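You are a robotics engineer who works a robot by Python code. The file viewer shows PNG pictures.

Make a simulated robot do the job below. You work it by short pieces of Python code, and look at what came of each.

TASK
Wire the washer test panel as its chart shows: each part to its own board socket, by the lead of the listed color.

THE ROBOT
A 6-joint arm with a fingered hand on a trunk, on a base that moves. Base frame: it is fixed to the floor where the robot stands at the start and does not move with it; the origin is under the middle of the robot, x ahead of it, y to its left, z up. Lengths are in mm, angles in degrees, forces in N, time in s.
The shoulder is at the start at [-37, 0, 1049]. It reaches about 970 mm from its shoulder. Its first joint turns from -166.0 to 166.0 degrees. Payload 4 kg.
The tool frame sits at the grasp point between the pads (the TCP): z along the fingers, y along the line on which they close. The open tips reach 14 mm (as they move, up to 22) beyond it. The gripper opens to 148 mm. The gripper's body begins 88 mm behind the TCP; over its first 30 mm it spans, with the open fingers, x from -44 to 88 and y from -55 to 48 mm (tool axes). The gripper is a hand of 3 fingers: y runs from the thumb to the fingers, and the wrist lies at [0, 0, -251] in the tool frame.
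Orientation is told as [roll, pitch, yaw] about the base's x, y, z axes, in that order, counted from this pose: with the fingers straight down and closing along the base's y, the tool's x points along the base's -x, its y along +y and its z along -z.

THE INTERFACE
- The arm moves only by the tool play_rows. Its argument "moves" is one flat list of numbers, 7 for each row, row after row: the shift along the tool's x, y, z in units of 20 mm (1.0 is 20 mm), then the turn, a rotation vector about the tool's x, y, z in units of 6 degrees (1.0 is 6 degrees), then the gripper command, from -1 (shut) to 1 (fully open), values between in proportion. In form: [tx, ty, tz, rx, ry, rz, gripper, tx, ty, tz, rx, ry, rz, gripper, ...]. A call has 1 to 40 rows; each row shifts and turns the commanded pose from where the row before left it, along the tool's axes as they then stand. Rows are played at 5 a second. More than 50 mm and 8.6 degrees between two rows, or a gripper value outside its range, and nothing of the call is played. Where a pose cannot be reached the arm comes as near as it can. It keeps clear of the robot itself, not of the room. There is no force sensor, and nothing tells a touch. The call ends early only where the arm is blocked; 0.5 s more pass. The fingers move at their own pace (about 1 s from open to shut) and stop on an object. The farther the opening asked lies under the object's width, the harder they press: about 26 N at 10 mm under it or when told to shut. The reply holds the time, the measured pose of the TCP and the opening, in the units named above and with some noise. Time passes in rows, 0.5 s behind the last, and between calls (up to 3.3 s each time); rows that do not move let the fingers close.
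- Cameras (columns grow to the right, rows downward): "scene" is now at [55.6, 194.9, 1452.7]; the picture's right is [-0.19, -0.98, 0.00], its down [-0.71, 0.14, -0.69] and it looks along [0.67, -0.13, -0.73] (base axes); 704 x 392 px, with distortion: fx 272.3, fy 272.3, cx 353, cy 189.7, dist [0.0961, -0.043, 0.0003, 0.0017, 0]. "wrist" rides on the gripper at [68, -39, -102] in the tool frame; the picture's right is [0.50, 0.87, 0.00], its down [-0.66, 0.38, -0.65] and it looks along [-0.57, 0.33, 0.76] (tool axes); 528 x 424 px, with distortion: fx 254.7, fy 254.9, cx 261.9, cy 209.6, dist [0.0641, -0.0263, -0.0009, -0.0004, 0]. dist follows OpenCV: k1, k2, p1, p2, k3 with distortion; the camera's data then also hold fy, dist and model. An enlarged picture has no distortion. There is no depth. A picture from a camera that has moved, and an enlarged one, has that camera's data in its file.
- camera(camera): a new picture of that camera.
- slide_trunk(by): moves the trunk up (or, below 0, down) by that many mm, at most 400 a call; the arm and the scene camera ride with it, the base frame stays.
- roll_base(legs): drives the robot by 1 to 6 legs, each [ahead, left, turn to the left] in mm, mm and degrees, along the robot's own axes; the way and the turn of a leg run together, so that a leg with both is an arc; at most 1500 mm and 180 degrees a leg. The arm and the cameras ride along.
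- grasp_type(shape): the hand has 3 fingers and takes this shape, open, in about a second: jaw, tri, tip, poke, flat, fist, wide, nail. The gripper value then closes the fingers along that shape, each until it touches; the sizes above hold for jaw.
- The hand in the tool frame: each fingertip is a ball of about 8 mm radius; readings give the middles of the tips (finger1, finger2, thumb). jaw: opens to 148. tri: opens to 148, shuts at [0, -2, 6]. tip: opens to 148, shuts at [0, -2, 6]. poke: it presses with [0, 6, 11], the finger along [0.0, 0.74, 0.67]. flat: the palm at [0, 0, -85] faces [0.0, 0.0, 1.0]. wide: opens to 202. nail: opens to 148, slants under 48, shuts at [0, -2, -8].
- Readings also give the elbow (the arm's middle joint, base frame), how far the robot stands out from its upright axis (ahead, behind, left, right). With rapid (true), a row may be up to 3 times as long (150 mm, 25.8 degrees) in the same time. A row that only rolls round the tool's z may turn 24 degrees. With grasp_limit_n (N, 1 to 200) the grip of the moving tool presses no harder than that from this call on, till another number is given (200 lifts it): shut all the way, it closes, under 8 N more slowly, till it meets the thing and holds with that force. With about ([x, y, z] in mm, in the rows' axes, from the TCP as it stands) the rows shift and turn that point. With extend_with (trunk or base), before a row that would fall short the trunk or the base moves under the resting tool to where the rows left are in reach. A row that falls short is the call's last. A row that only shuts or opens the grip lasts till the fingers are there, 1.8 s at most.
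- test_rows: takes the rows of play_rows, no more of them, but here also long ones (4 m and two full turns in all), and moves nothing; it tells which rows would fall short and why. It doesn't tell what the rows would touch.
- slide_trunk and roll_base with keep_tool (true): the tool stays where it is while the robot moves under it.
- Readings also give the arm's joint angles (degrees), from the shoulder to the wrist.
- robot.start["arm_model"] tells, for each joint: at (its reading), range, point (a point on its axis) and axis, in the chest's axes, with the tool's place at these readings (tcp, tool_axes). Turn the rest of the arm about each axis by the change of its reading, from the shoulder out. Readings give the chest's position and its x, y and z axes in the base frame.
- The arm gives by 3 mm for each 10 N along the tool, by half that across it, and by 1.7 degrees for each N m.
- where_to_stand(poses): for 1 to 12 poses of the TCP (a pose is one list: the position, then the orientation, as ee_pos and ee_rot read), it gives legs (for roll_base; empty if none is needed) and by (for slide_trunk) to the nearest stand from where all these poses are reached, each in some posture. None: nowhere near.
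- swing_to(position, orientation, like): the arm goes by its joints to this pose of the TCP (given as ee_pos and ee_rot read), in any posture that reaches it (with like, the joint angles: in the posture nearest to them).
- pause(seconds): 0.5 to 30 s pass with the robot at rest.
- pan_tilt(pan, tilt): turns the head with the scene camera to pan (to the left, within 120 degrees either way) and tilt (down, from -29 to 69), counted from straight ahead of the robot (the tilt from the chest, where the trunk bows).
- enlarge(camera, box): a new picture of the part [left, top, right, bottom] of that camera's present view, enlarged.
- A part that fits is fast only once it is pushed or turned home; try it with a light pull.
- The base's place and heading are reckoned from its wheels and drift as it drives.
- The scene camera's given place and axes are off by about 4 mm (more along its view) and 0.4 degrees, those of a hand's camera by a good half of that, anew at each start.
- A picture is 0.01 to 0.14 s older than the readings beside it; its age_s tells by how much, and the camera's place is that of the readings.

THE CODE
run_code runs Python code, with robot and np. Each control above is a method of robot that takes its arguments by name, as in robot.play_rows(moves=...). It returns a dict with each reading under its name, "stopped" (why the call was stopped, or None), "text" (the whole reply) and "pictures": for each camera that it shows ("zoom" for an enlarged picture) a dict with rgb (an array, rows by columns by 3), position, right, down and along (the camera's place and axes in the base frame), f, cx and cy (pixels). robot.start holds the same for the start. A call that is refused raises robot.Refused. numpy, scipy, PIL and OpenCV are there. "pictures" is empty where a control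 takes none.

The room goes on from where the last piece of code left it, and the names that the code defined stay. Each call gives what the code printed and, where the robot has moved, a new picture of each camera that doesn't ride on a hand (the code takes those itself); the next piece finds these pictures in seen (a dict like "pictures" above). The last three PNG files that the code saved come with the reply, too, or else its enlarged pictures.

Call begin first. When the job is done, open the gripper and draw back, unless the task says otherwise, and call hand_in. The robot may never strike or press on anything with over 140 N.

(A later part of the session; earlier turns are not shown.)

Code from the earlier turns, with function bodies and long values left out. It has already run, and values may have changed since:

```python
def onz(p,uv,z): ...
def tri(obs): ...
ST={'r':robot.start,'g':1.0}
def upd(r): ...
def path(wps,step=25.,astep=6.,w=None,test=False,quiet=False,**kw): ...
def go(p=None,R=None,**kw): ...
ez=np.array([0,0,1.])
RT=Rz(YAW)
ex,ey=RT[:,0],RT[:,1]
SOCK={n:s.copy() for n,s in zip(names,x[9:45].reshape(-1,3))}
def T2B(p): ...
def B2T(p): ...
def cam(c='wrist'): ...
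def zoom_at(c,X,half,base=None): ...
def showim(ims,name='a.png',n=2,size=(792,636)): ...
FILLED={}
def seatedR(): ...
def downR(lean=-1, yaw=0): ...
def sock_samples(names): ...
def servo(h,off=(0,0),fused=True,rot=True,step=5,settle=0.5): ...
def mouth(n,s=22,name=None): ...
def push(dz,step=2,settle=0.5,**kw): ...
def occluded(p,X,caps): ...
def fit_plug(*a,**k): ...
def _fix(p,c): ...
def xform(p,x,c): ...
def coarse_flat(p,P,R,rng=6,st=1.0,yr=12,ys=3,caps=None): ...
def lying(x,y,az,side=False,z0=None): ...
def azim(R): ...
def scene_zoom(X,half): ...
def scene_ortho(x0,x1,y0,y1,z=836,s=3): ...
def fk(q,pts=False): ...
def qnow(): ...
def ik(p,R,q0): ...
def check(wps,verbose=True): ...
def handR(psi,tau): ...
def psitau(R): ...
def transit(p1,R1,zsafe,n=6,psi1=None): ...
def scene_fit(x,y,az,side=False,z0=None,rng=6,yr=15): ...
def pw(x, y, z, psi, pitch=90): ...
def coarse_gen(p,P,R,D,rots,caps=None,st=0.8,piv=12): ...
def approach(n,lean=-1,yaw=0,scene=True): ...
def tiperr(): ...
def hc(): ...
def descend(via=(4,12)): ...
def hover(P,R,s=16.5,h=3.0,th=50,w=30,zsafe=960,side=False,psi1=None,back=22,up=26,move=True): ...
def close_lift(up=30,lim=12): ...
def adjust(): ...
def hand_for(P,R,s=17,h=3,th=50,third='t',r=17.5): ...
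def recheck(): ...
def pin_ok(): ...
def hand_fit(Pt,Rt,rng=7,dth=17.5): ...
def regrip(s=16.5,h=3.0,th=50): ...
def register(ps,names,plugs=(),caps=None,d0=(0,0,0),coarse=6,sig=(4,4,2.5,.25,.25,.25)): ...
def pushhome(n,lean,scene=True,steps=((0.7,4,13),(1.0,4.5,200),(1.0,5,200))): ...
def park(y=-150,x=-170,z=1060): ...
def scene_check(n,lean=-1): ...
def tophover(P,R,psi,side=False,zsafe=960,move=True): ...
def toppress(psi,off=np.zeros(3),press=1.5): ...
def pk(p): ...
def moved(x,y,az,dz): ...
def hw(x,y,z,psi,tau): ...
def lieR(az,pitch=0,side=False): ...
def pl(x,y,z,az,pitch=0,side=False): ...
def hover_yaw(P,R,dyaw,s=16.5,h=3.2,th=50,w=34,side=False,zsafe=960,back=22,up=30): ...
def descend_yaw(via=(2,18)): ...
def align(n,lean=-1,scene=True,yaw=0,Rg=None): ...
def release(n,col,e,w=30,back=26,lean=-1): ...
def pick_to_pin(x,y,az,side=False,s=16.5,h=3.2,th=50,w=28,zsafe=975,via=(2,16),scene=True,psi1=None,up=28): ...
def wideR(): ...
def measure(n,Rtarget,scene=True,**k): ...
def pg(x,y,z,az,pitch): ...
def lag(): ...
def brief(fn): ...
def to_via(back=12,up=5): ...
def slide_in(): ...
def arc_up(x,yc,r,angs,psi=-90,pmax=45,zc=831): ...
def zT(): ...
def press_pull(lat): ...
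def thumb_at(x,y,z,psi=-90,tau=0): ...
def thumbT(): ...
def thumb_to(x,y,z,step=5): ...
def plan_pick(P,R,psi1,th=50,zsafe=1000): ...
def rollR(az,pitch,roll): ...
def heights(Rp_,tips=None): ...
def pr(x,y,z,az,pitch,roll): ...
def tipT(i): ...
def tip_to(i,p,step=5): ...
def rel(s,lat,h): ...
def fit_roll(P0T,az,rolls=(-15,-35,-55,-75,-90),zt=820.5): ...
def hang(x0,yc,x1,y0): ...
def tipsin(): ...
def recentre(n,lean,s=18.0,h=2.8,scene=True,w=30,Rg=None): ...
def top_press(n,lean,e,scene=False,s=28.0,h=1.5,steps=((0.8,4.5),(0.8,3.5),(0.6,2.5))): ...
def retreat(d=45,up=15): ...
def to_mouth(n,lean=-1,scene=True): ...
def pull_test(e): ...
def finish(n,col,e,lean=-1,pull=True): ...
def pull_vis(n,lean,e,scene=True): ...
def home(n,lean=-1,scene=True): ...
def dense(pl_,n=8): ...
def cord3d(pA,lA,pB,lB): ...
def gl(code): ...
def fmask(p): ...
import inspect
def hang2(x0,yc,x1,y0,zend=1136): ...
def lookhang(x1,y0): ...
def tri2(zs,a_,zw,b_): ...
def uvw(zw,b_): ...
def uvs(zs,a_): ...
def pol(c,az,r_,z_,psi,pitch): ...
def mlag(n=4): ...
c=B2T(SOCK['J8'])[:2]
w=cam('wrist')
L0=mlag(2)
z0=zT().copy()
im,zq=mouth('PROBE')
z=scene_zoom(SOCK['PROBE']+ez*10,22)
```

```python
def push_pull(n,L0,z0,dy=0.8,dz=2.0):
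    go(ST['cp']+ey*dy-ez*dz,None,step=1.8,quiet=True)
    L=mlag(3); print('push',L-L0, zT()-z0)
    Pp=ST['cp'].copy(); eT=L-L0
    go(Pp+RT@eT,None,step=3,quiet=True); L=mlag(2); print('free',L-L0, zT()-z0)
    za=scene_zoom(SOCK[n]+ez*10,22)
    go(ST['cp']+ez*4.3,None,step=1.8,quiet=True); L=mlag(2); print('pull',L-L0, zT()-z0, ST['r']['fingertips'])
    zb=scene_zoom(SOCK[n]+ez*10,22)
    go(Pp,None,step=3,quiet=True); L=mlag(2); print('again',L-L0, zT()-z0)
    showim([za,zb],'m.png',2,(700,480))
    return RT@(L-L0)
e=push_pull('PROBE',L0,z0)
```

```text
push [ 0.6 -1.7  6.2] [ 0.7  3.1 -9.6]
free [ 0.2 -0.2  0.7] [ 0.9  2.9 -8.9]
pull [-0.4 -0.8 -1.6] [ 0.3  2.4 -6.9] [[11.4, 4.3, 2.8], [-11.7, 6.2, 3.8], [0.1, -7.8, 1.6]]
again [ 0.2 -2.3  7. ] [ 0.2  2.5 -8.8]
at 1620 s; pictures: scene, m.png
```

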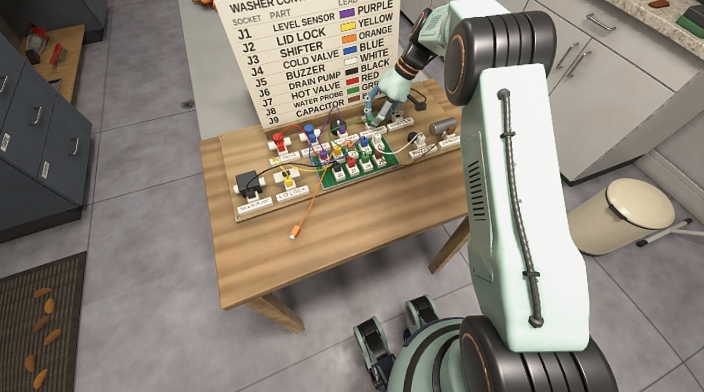

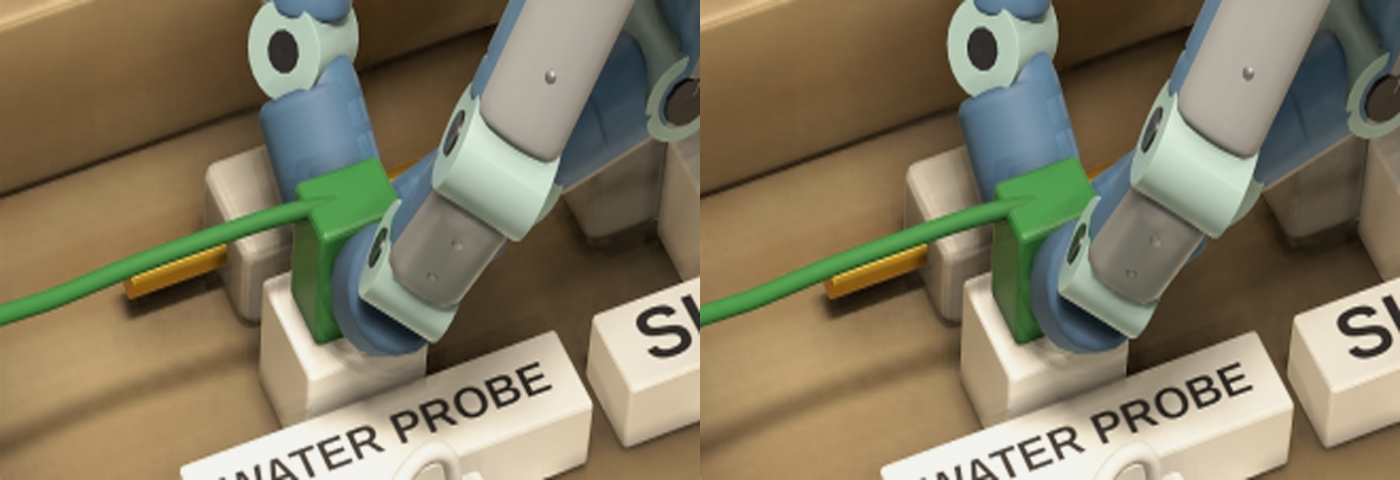

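```python
ims=release('PROBE','green',e,w=26)
w1=cam('wrist')
retreat(45,25)
w2=cam('wrist')
park(y=-230,x=-120,z=1040)
i0=scene_check('PROBE',-1)
zs=scene_zoom(T2B([10,-20,900]),110)
showim([w1,w2,i0,zs],'m.png',2,(792,500))
```

```text
seated PROBE [-0.2  0.7 -0.1] ang [-0.3 -0.8 -1. ] [0.79]
at 1629 s; pictures: scene, m.png
```

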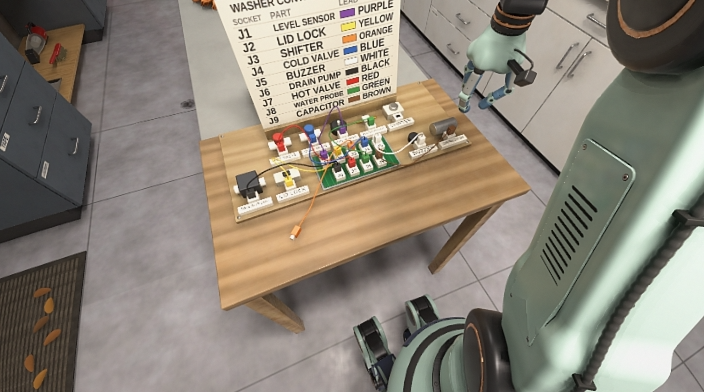

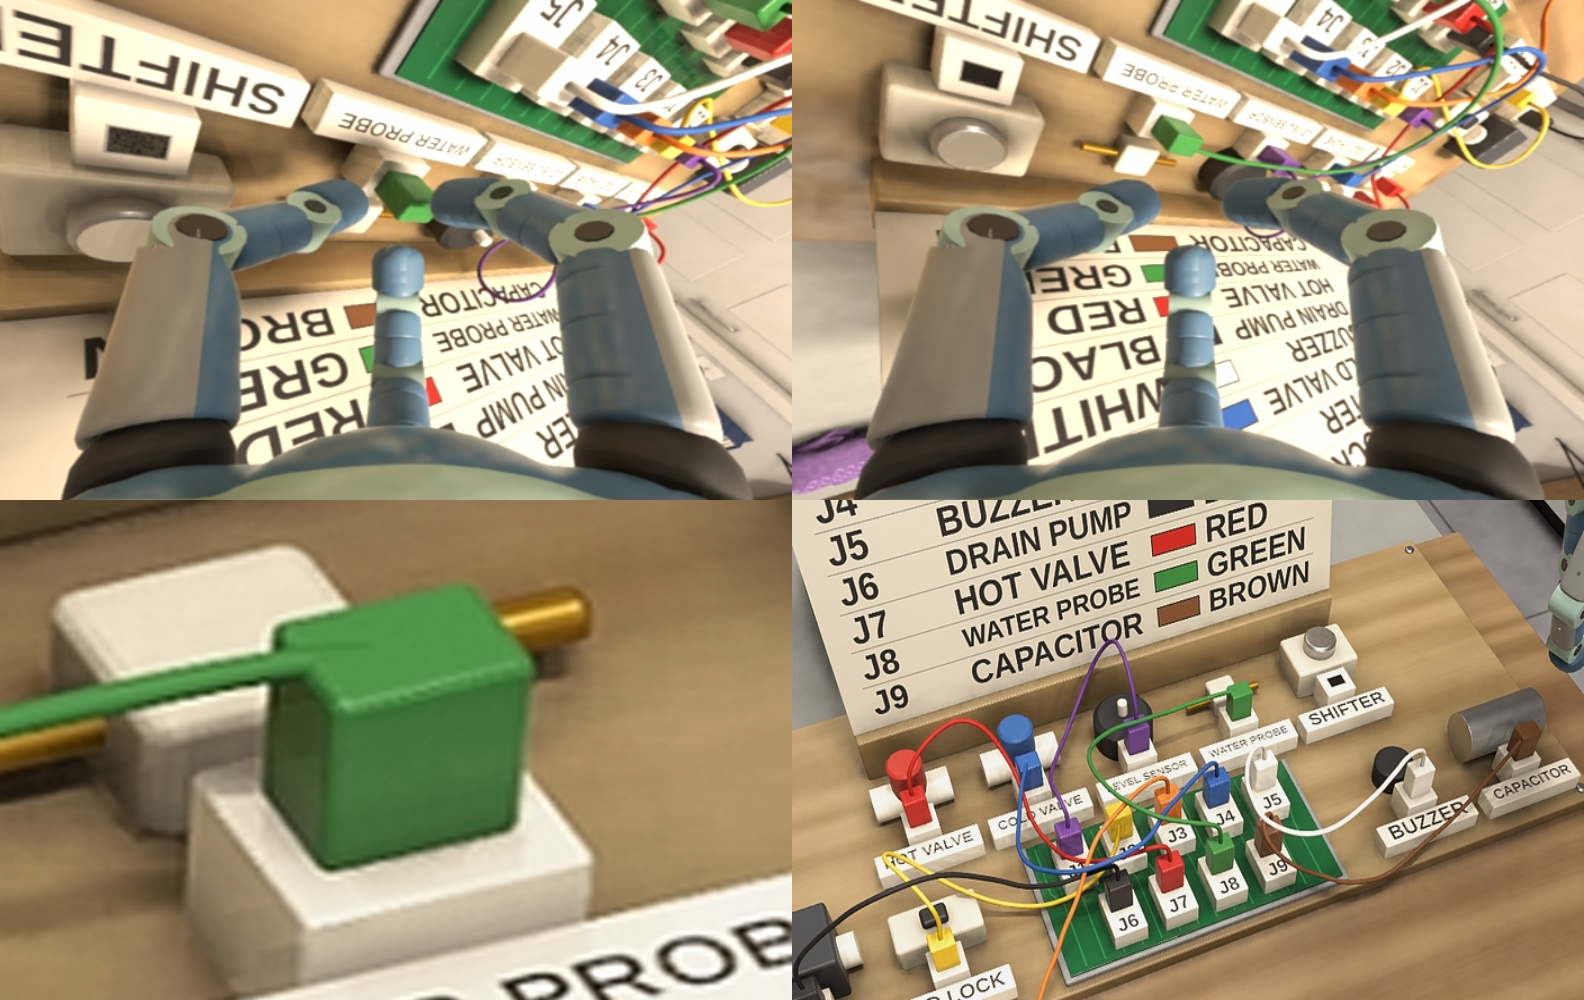

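```python
z1=scene_zoom(T2B([-35,55,895]),45)
park(y=30,x=-130,z=1060)
z2=zoom_at('wrist',T2B([-35,55,895]),75)
w=cam('wrist')
showim([z1,z2],'m.png',2,(792,600))
```

```text
at 1632 s; pictures: scene, m.png
```

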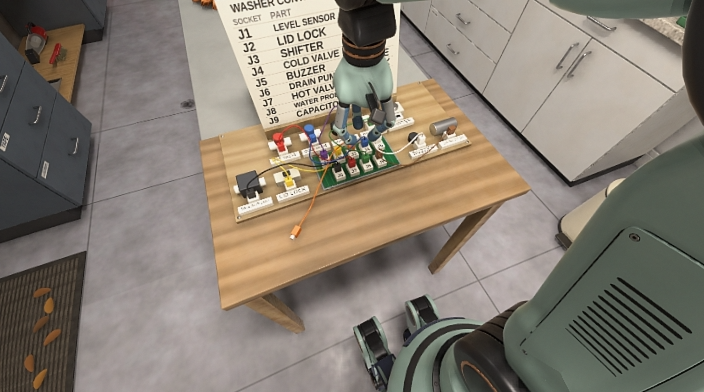

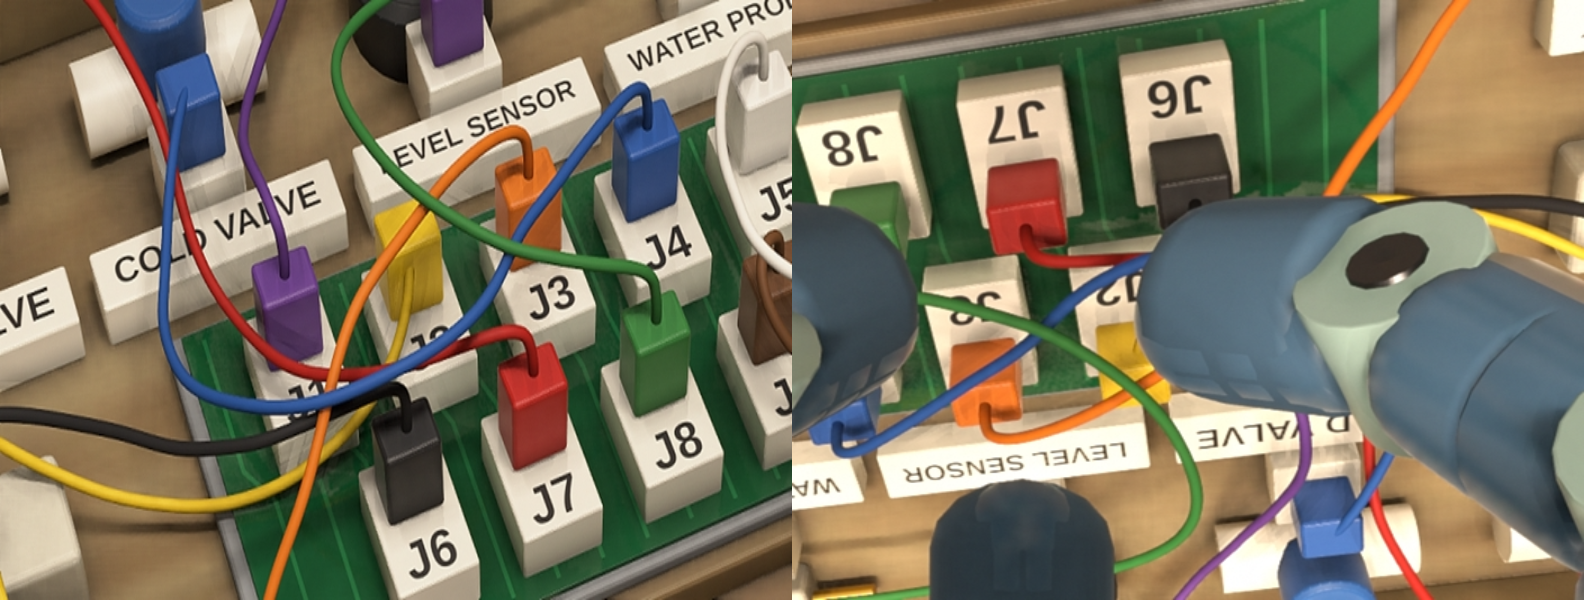

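```python
ok,ims=pick_to_pin(-174,211,135,s=18.5,h=2.6,th=50,w=26,zsafe=1060,via=(4,12))
print(ok, lag())
showim(ims+[cam('wrist')],'m.png',3,(528,424))
```

```text
scene fit [-176.5  216.4  830.4] 135.3 [0.69]
hover fit [-182.5  220.5  827.4] 135.8 [0.9] [187] vs prior [-6.  4. -3.] tips [[17.5, 10.7, 6.2], [-17.4, 10.4, 6.3], [0.8, -20.4, 5.9]]
pinch point in plug (a,n,up) [-19.1   1.2   2.7] [0.84] tips [[17.5, 10.7, 6.2], [-17.4, 10.4, 6.3], [0.8, -20.4, 5.9]]
True [ 0.3 -1.2  0.9]
at 1643 s; pictures: scene, m.png
```

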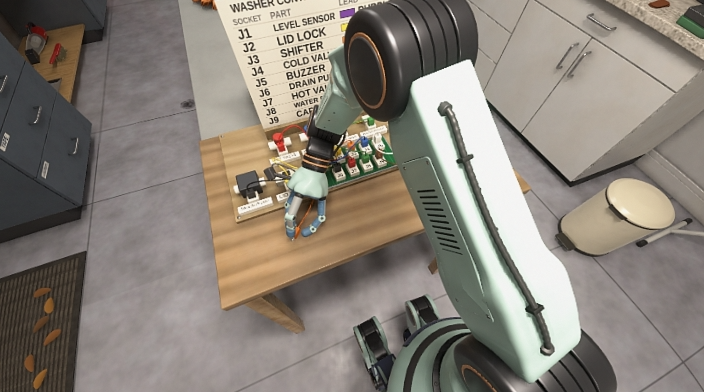

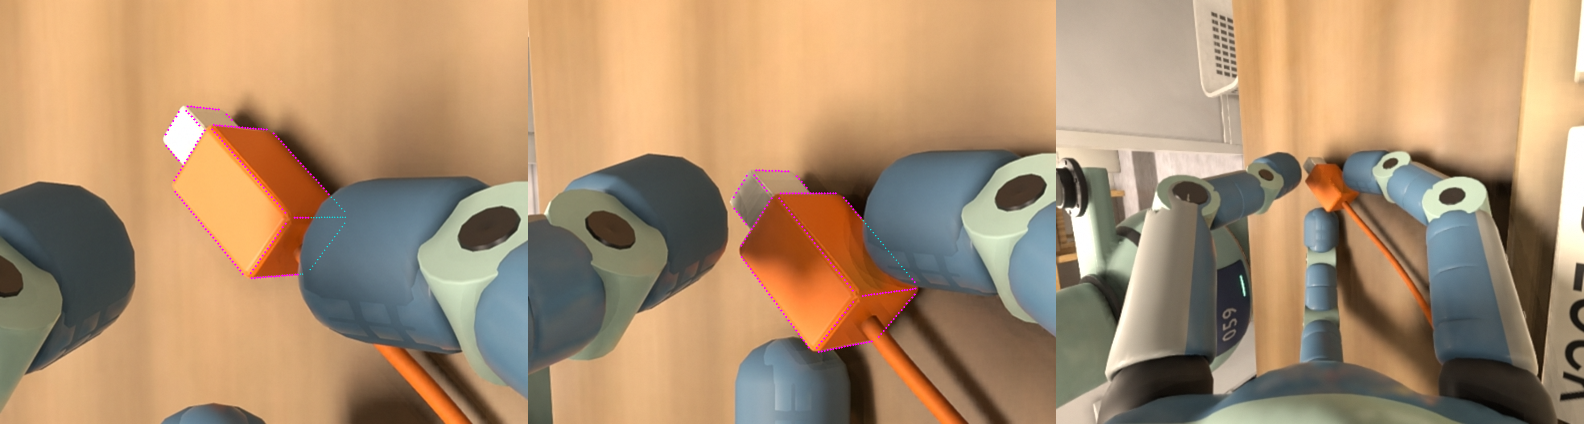

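```python
i2=close_lift(30)
z=scene_zoom(T2B([-90,190,910]),110)
showim([i2[0],z],'m.png',2,(792,560))
```

```text
closed 17.2 [[12.4, 5.1, 3.2], [-12.3, 5.0, 4.0], [0.4, -9.4, 1.8]]
in hand [-1.5 -2.9 22.2] theta 54.7 a [ 0.  -0.6  0.8] n [-1. -0.  0.] [0.81] [124] 
  tips in plug [[-19.9, -14.2, 4.5], [-19.6, 10.5, 4.0], [-12.8, -1.3, 15.9]]
at 1648 s; pictures: scene, m.png
```

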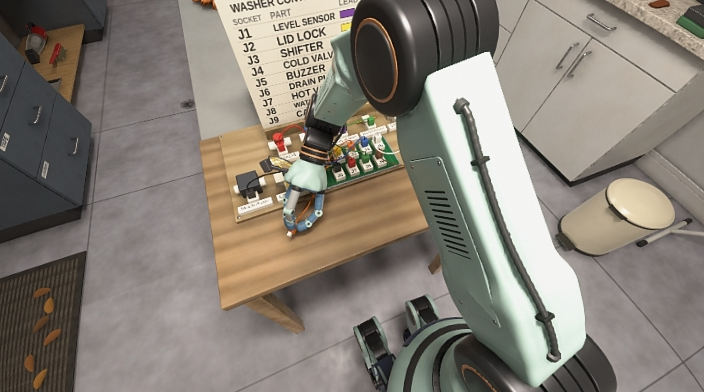

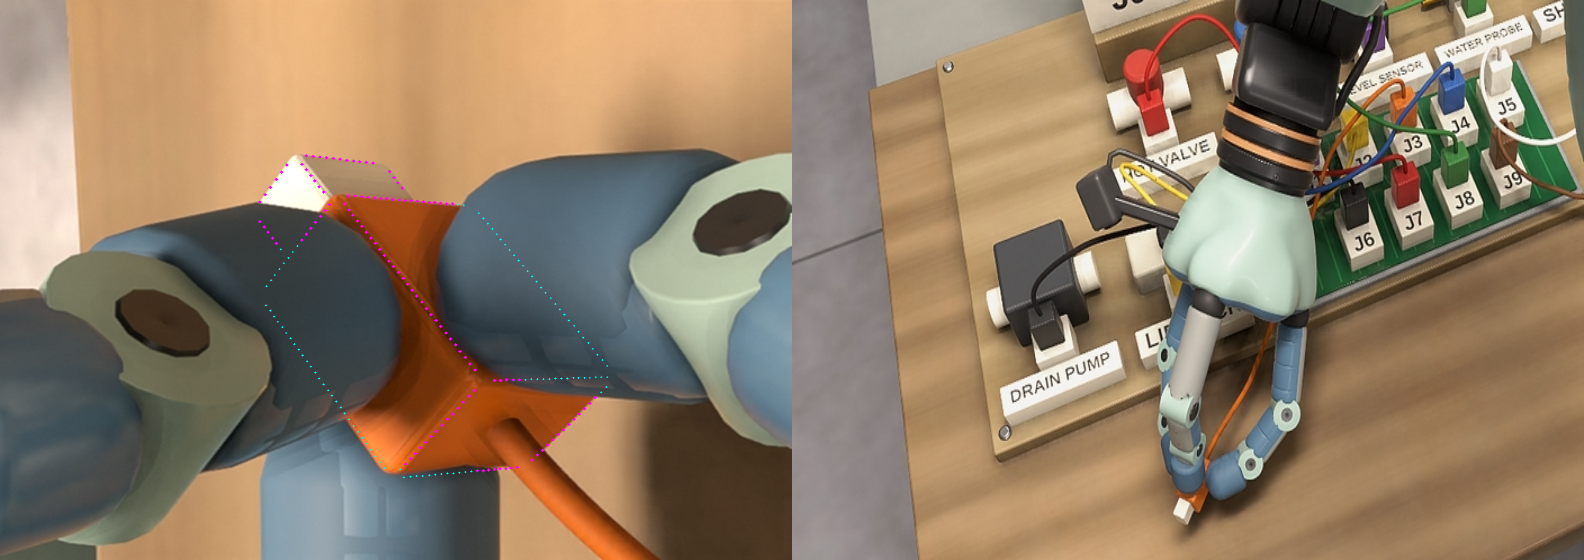

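```python
c=B2T(SOCK['J3'])[:2]
wps=[pol(c,130,275,905,135,12),pol(c,134,240,990,140,28),pol(c,145,180,1060,152,40),pol(c,175,115,1100,180,45),pol(c,222,85,1105,215,50),pol(c,265,105,1090,250,58),pol(c,283,160,1040,268,70),pw(66,-180,975,272,85),pw(68,-177,915,270,90)]
okp=check(wps+[pw(68,-177,857,270,90)])
if okp:
    path(wps[:5],step=12,astep=5,quiet=True); upd(robot.pause(seconds=0.5))
w=cam('wrist'); z=scene_zoom(T2B([-10,20,930]),120)
showim([w,z],'m.png',2,(792,600))
```

```text
check True min [ -12.    4.   37.   -2.   74. -127.] max [ 30.  57. 102.  35.  99.  44.] end [  29.   57.   45.   35.   89. -127.]
at 1656 s; pictures: scene, m.png
```

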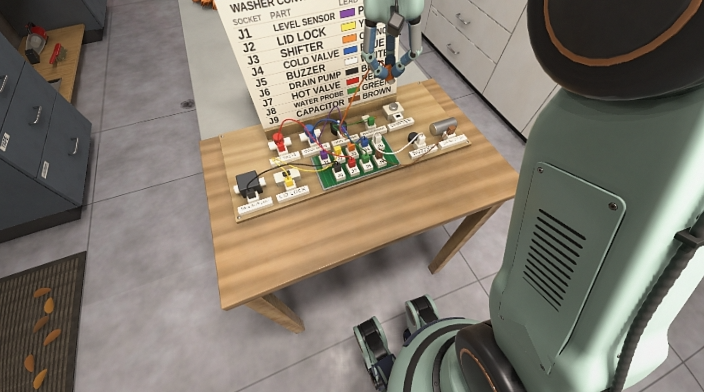

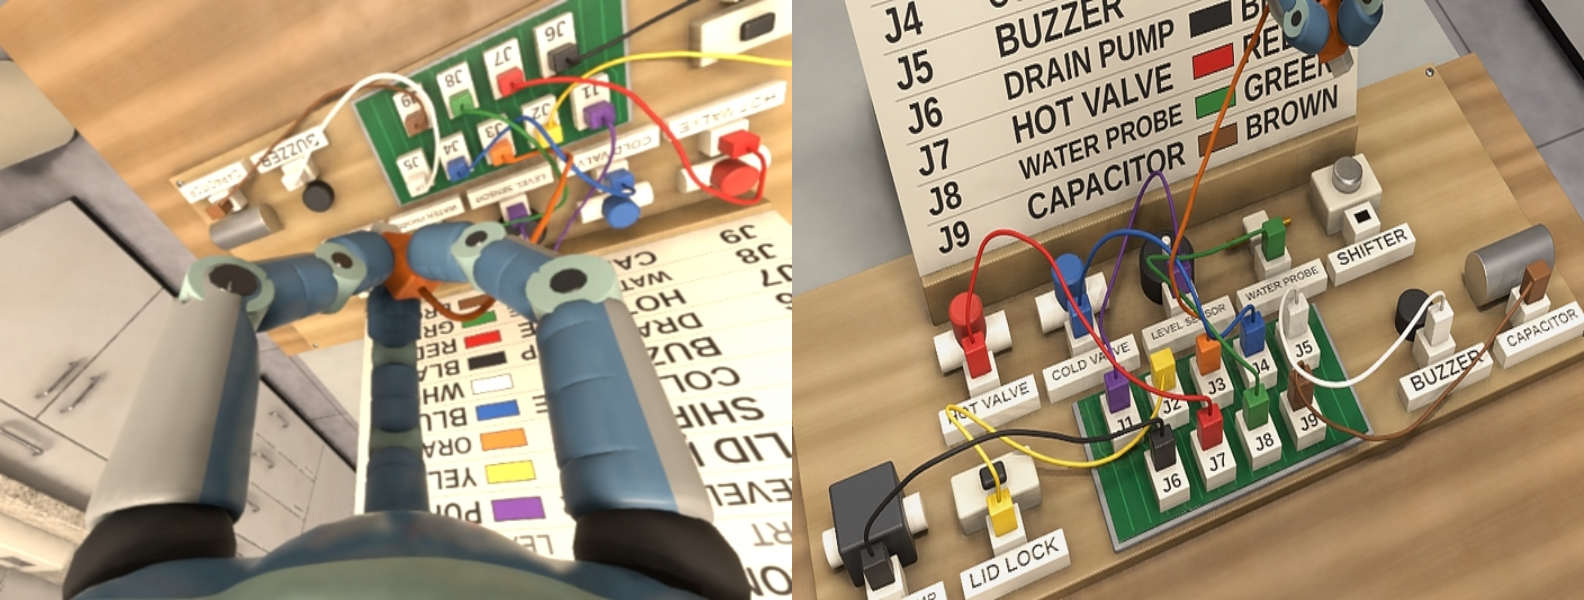

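```python
wps=[pol(c,265,100,1075,250,60),pol(c,283,150,1020,268,74),pw(64,-174,960,272,86),pw(68,-177,905,270,90)]
assert check(wps)
path(wps,step=11,astep=5,quiet=True); upd(robot.pause(seconds=0.5))
w=cam('wrist'); z=scene_zoom(T2B([20,-60,910]),130)
print(lag())
showim([w,z],'m.png',2,(792,600))
```

```text
check True min [   8.   10.   41.    0.   79. -124.] max [ 30.  54.  79.  35.  97. -55.] end [  30.   54.   43.   35.   93. -124.]
[ 0.2 -1.8 -1.9]
at 1663 s; pictures: scene, m.png
```

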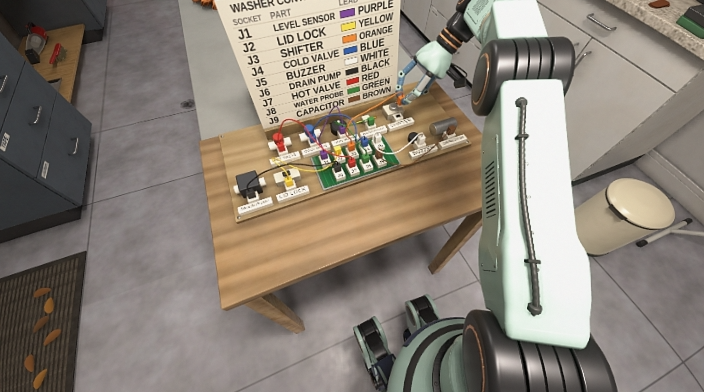

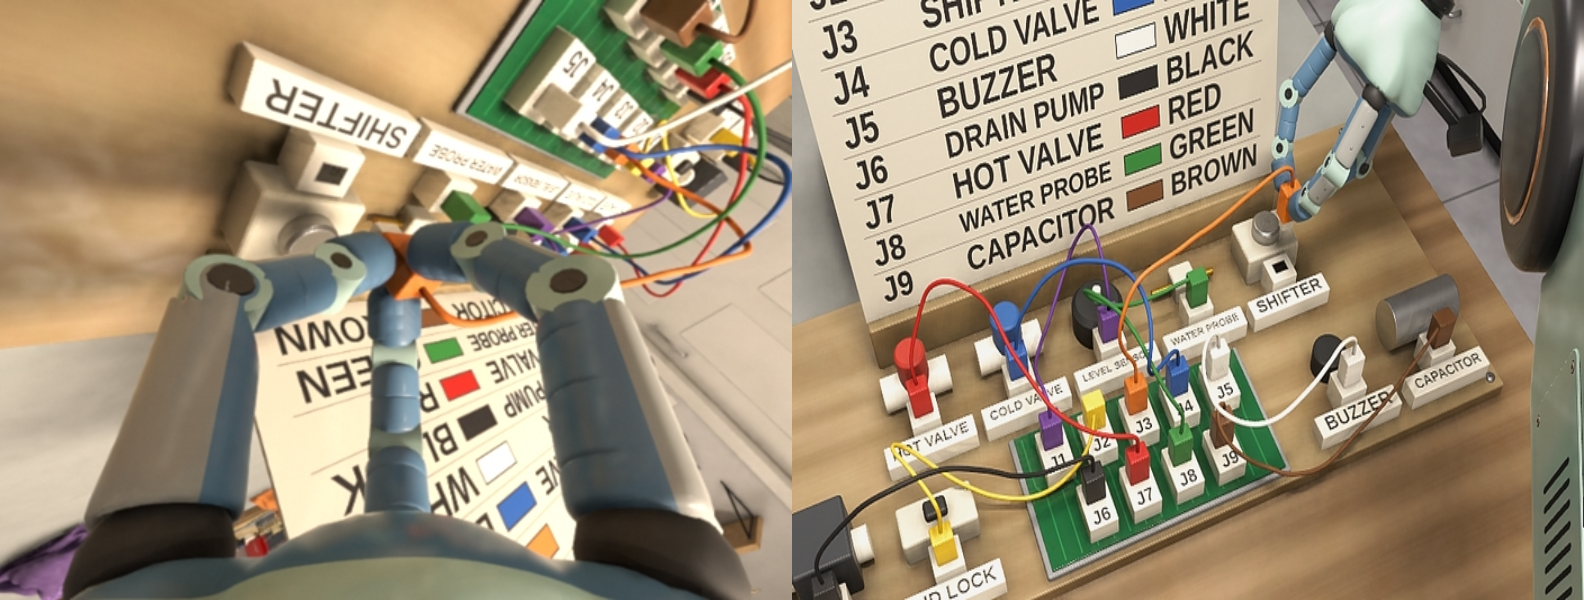

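```python
def U(p,uv,W=792,H=500): return (uv[0]*p['rgb'].shape[1]/W,uv[1]*p['rgb'].shape[0]/H)
X,e_=tri([(w2,U(w2,(176,147))),(zs,U(zs,(529,137)))]); print('knob',B2T(X),e_)
zk=X[2]
for uv in ((140,147),(212,150),(176,127),(176,168)): print(B2T(onz(w2,U(w2,uv),zk)))
X,e_=tri([(w2,U(w2,(188,72))),(zs,U(zs,(546,181)))]); print('mouth',B2T(X),e_)
X,e_=tri([(w2,U(w2,(252,107))),(zs,U(zs,(503,174)))]); print('block corner',B2T(X),e_)
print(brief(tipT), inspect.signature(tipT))
```

```text
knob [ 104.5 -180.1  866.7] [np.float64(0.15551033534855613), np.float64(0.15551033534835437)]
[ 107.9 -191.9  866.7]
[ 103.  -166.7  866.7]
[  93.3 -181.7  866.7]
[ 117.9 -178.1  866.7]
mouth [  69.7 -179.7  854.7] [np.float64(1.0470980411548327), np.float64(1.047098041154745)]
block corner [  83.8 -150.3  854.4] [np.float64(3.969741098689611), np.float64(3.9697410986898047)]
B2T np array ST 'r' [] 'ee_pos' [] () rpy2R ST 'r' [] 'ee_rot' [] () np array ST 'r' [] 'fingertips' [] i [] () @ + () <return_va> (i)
at 1663 s; pictures: none, as the robot has not moved
```

```python
go(*pw(68,-177,888,270,90),step=6,quiet=True); upd(robot.pause(seconds=0.5))
ok=to_mouth('SHIFTER')
```

```text
in hand [-1.4 -2.8 21.5] theta 56.6 a [ 0.  -0.6  0.8] n [-1.  0.  0.] [0.73] [119] 
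  tips in plug [[-19.4, -14.1, 3.2], [-19.1, 10.6, 3.3], [-10.8, -1.7, 16.8]]
wrist: reg [-1.8  3.   1.7] n120 inl0.84 | plug Pt [-1.2 -3.1 20.9] [0.74] [113] rel [-1.8  1.6 20.2] ang [2.  0.5 0.1]
   scene: reg [ 5.4 -2.2 -2. ] n46 inl0.65 | [0.74, 0.66] [115, 139] toward cam 0.37 rel [-1.9  1.4 20.4] ang [ 1.5  0.5 -0.3]
wrist: reg [-2.7  2.6  2.8] n63 inl0.94 | plug Pt [-1.1 -3.2 20.7] [0.78] [112] rel [-0.3 -0.8 12. ] ang [ 1.5  0.3 -0. ]
   scene: reg [ 5.3 -2.3 -1.9] n32 inl0.94 | [0.76, 0.65] [115, 141] toward cam -0.40 rel [-0.  -0.6 11.8] ang [ 1.5  0.1 -0.3]
aligned [-0.  -0.4  2.9]
align True
wrist: reg [-2.8  1.1  4. ] n0 inl0.00 | plug Pt [-1.3 -3.  21.2] [0.82] [93] rel [-0.9 -1.5  9.5] ang [ 3.6 -1.1  0.5]
   scene: reg [ 5.7 -2.8 -1.9] n31 inl0.97 | [0.69, 0.57] [94, 123] toward cam -2.11 rel [ 0.1 -0.1  8.3] ang [ 2.8 -0.4 -0.2]
   hand-cmd [-0.9 -1.5  2. ] tips [[12.2, 4.5, 3.8], [-12.0, 4.1, 3.8], [0.1, -8.9, 2.0]]
   tips in plug [[-18.8, -13.5, 1.9], [-18.6, 10.7, 2.9], [-13.6, -1.8, 14.7]]
tip [ 0.2  0.3 -0.5]
at 1669 s; pictures: scene, a.png, m.png
```

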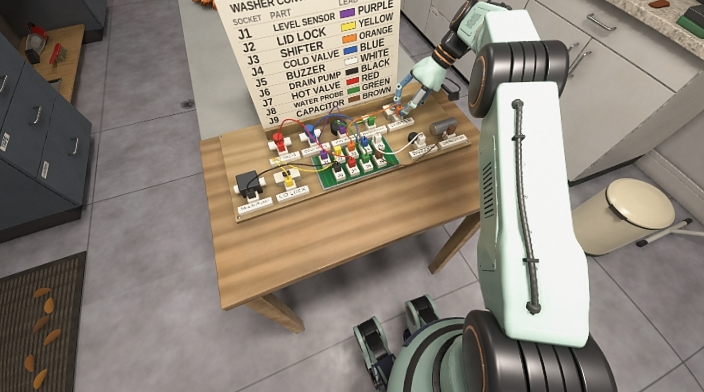

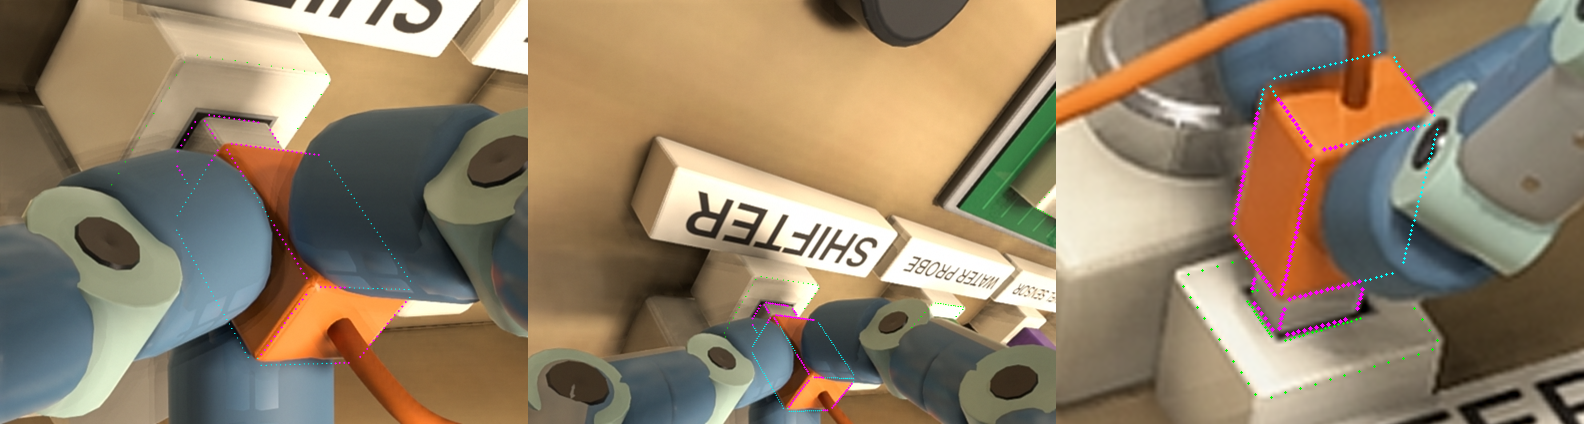

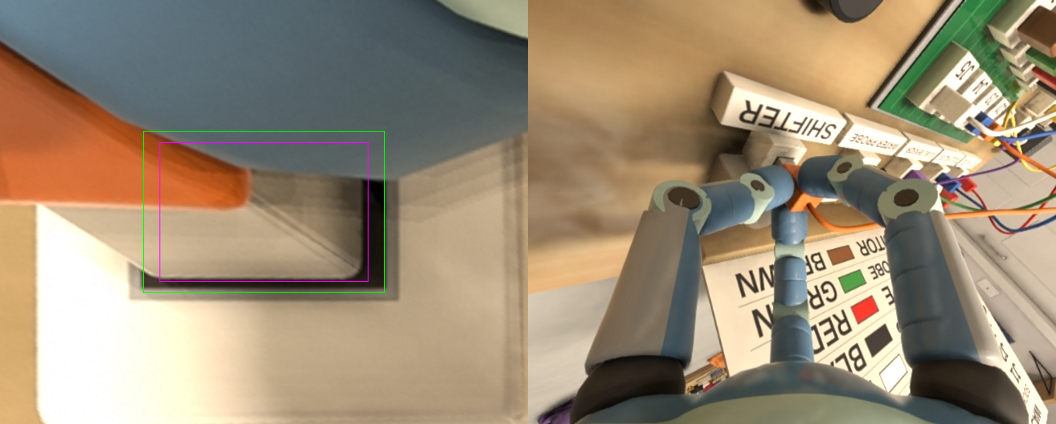

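```python
L0=mlag(2); z0=zT().copy(); print('base',L0,z0)
ST['g']=-1.0
for dy,dz,lim in ((1.1,4.6,13),(1.5,4.5,200),(1.7,4.3,200)):
    go(ST['cp']+ey*dy-ez*dz,None,step=2,quiet=True,grasp_limit_n=lim)
    L=mlag(1); print(L-L0, zT()-z0, ST['r']['fingertips'])
measure('SHIFTER',downR(-1),True,coarse=2.5); e=hc()
im,zq=mouth('SHIFTER')
z=scene_zoom(SOCK['SHIFTER']+ez*10,22)
showim([im,z],'m.png',2,(700,480))
```

```text
base [ 2.7 -3.6 -1. ] [  68.9 -190.1  882.1]
[0.7 0.  2.3] [ 0.7  1.1 -2.2] [[11.8, 4.7, 3.8], [-11.2, 5.4, 4.3], [0.1, -9.3, 1.7]]
[-0.1 -1.3  3.7] [-0.2  1.3 -5.3] [[12.8, 4.4, 3.2], [-12.6, 4.6, 2.3], [0.2, -6.9, 1.5]]
[ 0.  -2.4  3.3] [ -0.    1.9 -10. ] [[12.8, 4.4, 3.2], [-12.6, 4.6, 2.3], [-0.6, -6.9, 1.2]]
wrist: reg [-2.5  2.6  2.9] n0 inl0.00 | plug Pt [-2.  -3.9 19.4] [0.56] [70] rel [0.7 0.  0.2] ang [ 1.6 -2.1  2.7]
   scene: reg [ 5.3 -2.9 -1.9] n0 inl0.00 | [0.27, 0.49] [44, 93] toward cam 0.33 rel [ 0.2 -0.2  0.1] ang [-0.2 -0.6  0.2]
   hand-cmd [-0.  -2.4  5.2] tips [[12.8, 4.4, 3.2], [-12.6, 4.6, 2.3], [-0.6, -6.9, 1.2]]
at 1674 s; pictures: scene, a.png, m.png
```

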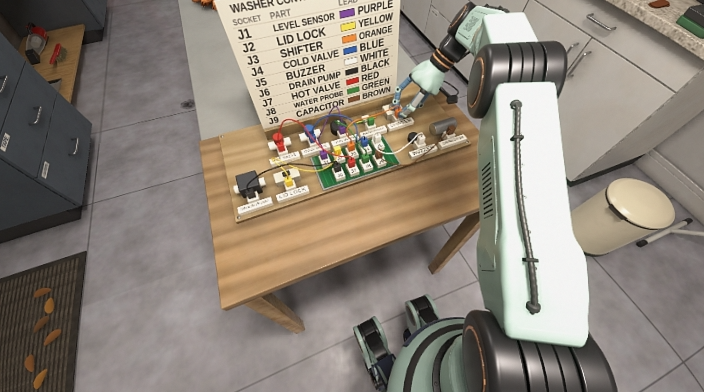

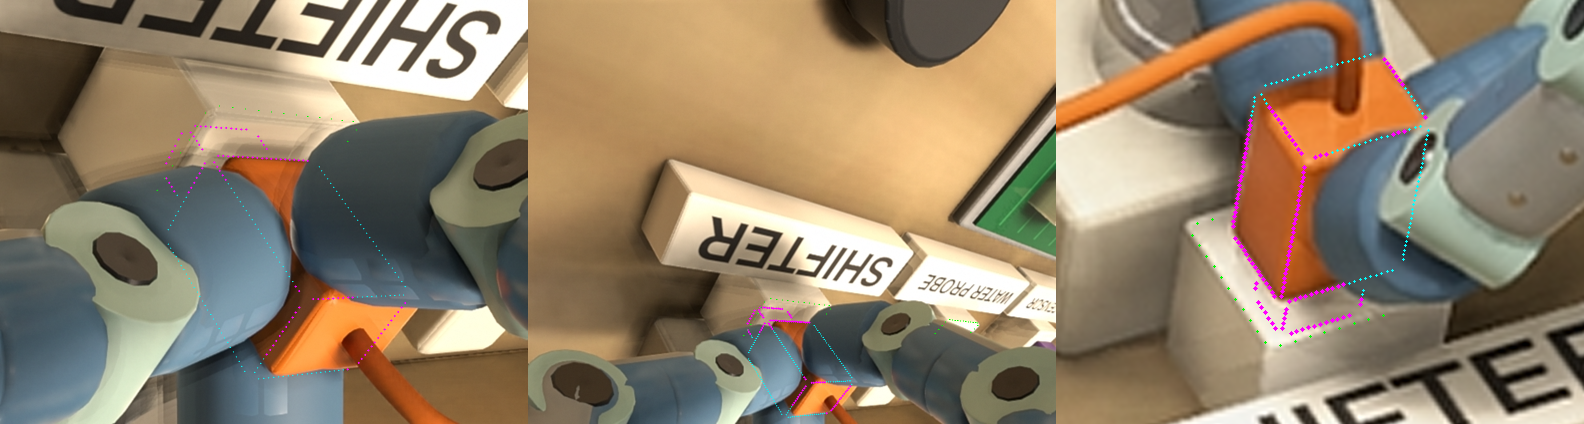

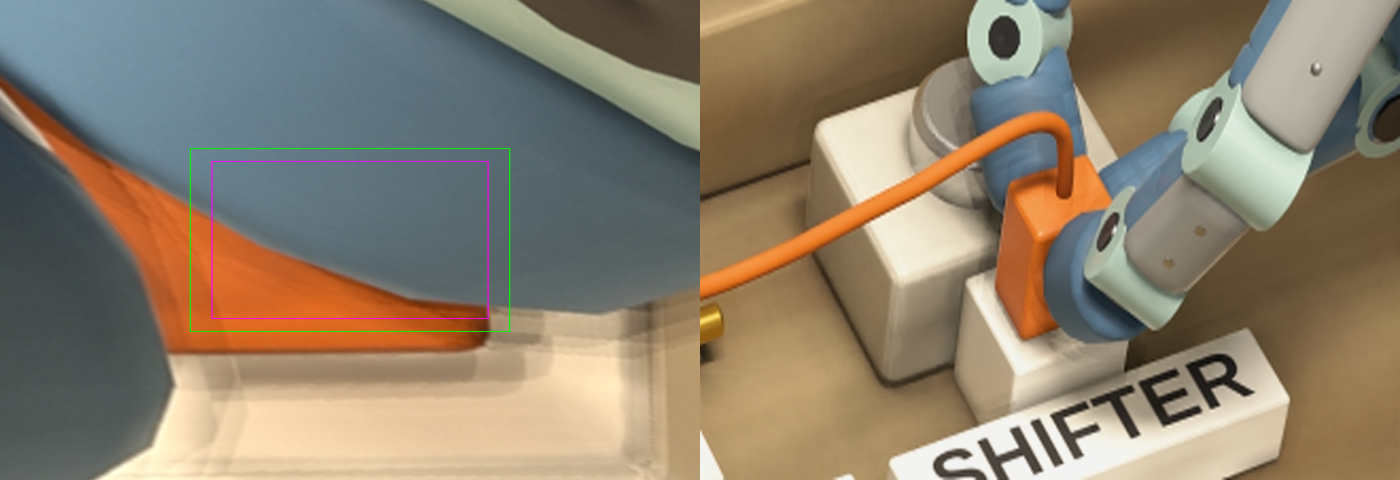

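```python
e=push_pull('SHIFTER',L0,z0,dy=1.4,dz=3.0)
```

```text
push [ 1.1 -4.   5.5] [  1.    1.7 -10.8]
free [-0.1  0.3  1.6] [ 1.   2.  -9.3]
pull [-0.1 -0.1 -2.8] [ 0.9  1.6 -9.4] [[12.1, 4.1, 3.2], [-13.1, 4.3, 2.7], [-0.4, -7.0, 0.6]]
again [-0.1 -3.6  5.6] [ -0.1   2.1 -10.7]
at 1682 s; pictures: scene, m.png
```

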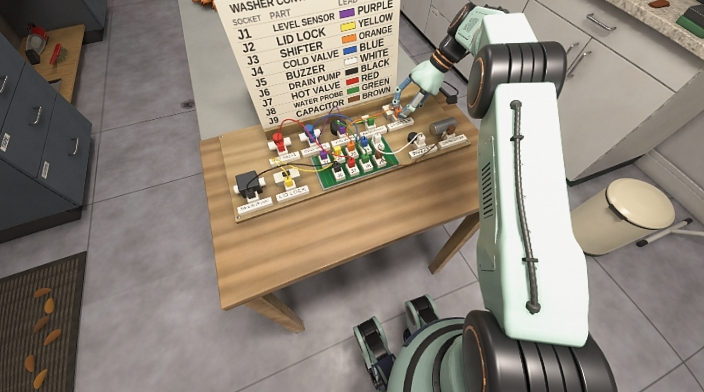

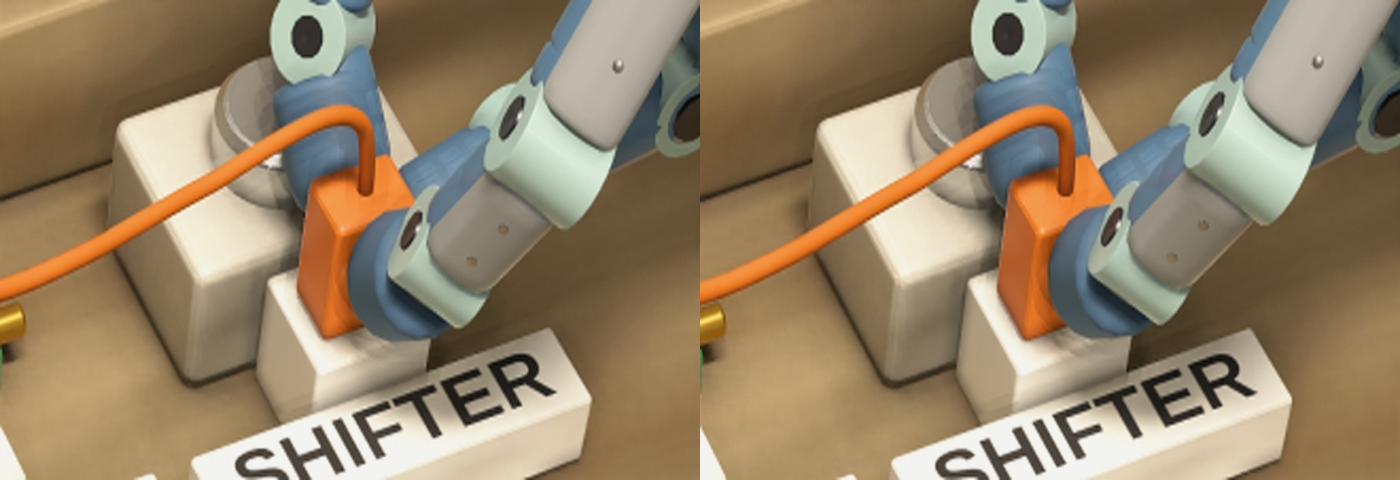

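```python
print(ST['r']['joint angles'])
ims=release('SHIFTER','orange',e,w=22,back=24)
w1=cam('wrist')
print(ST['r']['joint angles'])
wps=[(ST['cp']-15*ST['cR'][:,2]+20*ez-15*ex,ST['cR']),(ST['cp']-15*ST['cR'][:,2]+70*ez-70*ex,ST['cR'])]
if check(wps): path(wps,step=10,quiet=True)
w2=cam('wrist')
showim([w1,w2],'m.png',2,(792,600))
```

```text
[28.8, 55.4, 0.0, 47.9, 34.9, 85.3, -126.6]
[29.9, 55.8, 0.0, 44.4, 34.7, 88.8, -125.6]
check True min [  31.   38.   49.   34.   89. -131.] max [  35.   51.   65.   34.   90. -126.] end [  35.   38.   65.   34.   89. -131.]
at 1689 s; pictures: scene, m.png
```

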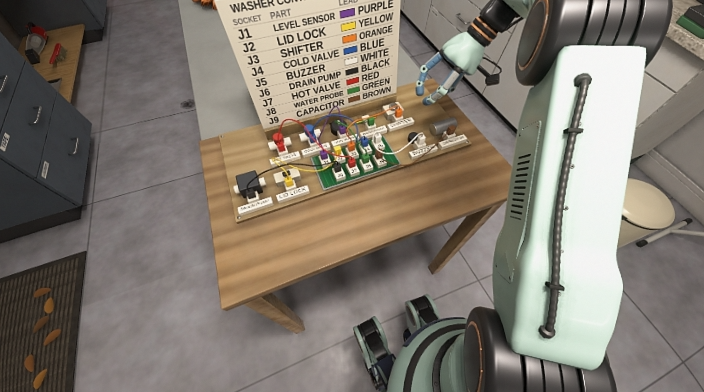

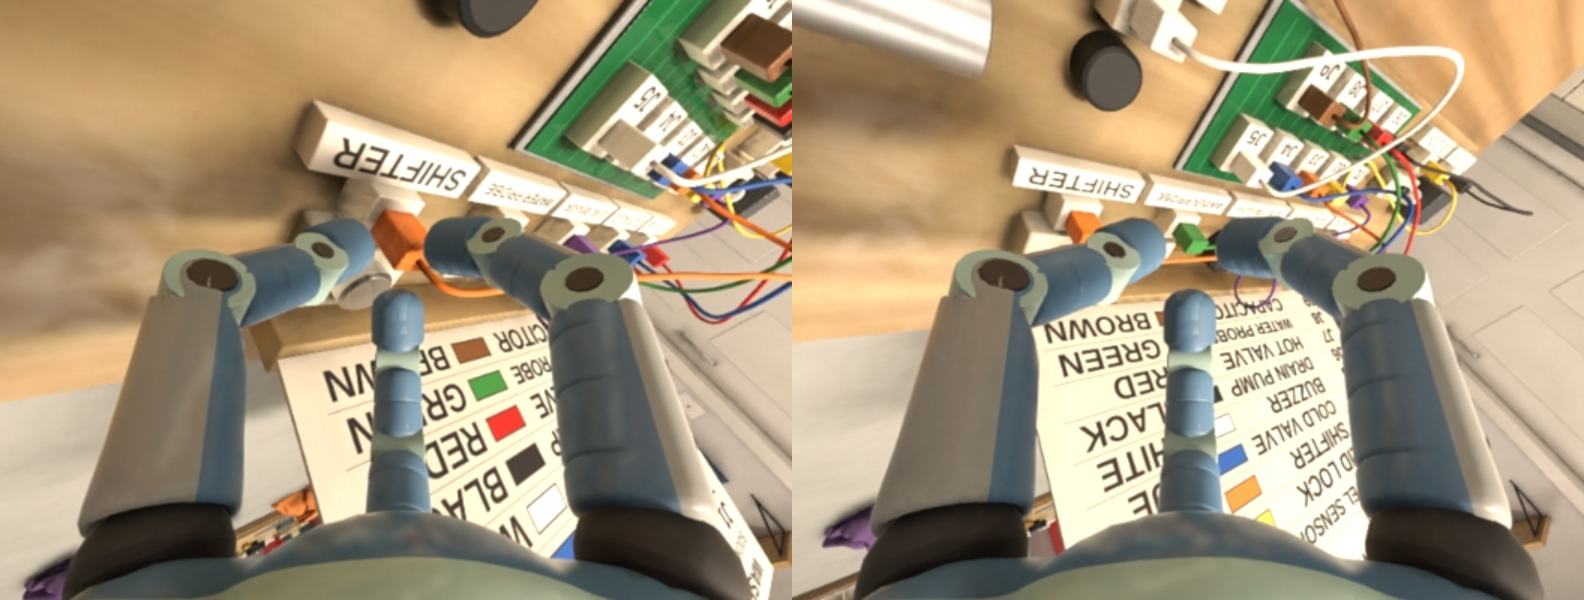

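```python
park(y=-290,x=-170,z=1080)
upd(robot.pause(seconds=1.5))
names=['J1','LEVEL','J2','LID','J3','SHIFTER','J4','COLD','J5','BUZZER','J6','DRAIN','J7','HOT','J8','PROBE','J9','CAP']
ims=[scene_check(n,-1) for n in names]
showim(ims,'m.png',6,(264,230))
print(FILLED)
```

```text
seated J1 [0.3 0.6 0.1] ang [ 0.9 -1.1  0.4] [0.63]
seated LEVEL [0.2 0.1 0.1] ang [ 0.9 -0.8  1.5] [0.59]
seated J2 [0.  0.1 0.1] ang [ 0.9 -0.5  0.6] [0.58]
seated LID [-0.   0.2  0.2] ang [ 0.2 -1.3  0.8] [0.75]
seated J3 [-0.   0.   0.1] ang [ 0.4 -1.   1. ] [0.73]
seated SHIFTER [-0.  -0.1 -0. ] ang [-0.3 -1.3 -1. ] [0.69]
seated J4 [-0.2  0.1 -0.1] ang [ 0.8 -0.2  0.4] [0.66]
seated COLD [-0.3  0.5 -0.1] ang [ 0.6 -3.8  2.1] [0.6]
seated J5 [0.  0.  0.1] ang [ 0.5 -1.   2.9] [0.44]
seated BUZZER [-0.2  0.   0. ] ang [0.5 2.7 0.1] [0.58]
seated J6 [0.3 0.2 0.1] ang [ 0.9 -1.3  1.1] [0.63]
seated DRAIN [-0.2  0.3 -0. ] ang [ 0.7 -0.1 -2. ] [0.57]
seated J7 [0.4 0.  0.1] ang [ 1.  -0.6  1.1] [0.75]
seated HOT [0.3 0.3 0.3] ang [-0.5  0.4  0.4] [0.68]
seated J8 [ 0.4 -0.1  0.2] ang [ 0.9 -0.9  0.8] [0.69]
seated PROBE [-0.1 -0.1  0. ] ang [ 0.6  2.6 -0.5] [0.7]
seated J9 [ 0.1 -0.1 -0. ] ang [ 0.5 -0.3 -0.2] [0.7]
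seated CAP [ 0.1 -0.6 -0. ] ang [-1.1 -1.2  1.3] [0.8]
{'J1': 'purple', 'LEVEL': 'purple', 'J2': 'yellow', 'LID': 'yellow', 'J6': 'black', 'DRAIN': 'black', 'J7': 'red', 'HOT': 'red', 'J3': 'orange', 'J8': 'green', 'J4': 'blue', 'COLD': 'blue', 'J9': 'brown', 'J5': 'white', 'BUZZER': 'white', 'CAP': 'brown', 'PROBE': 'green', 'SHIFTER': 'orange'}
at 1694 s; pictures: scene, m.png
```

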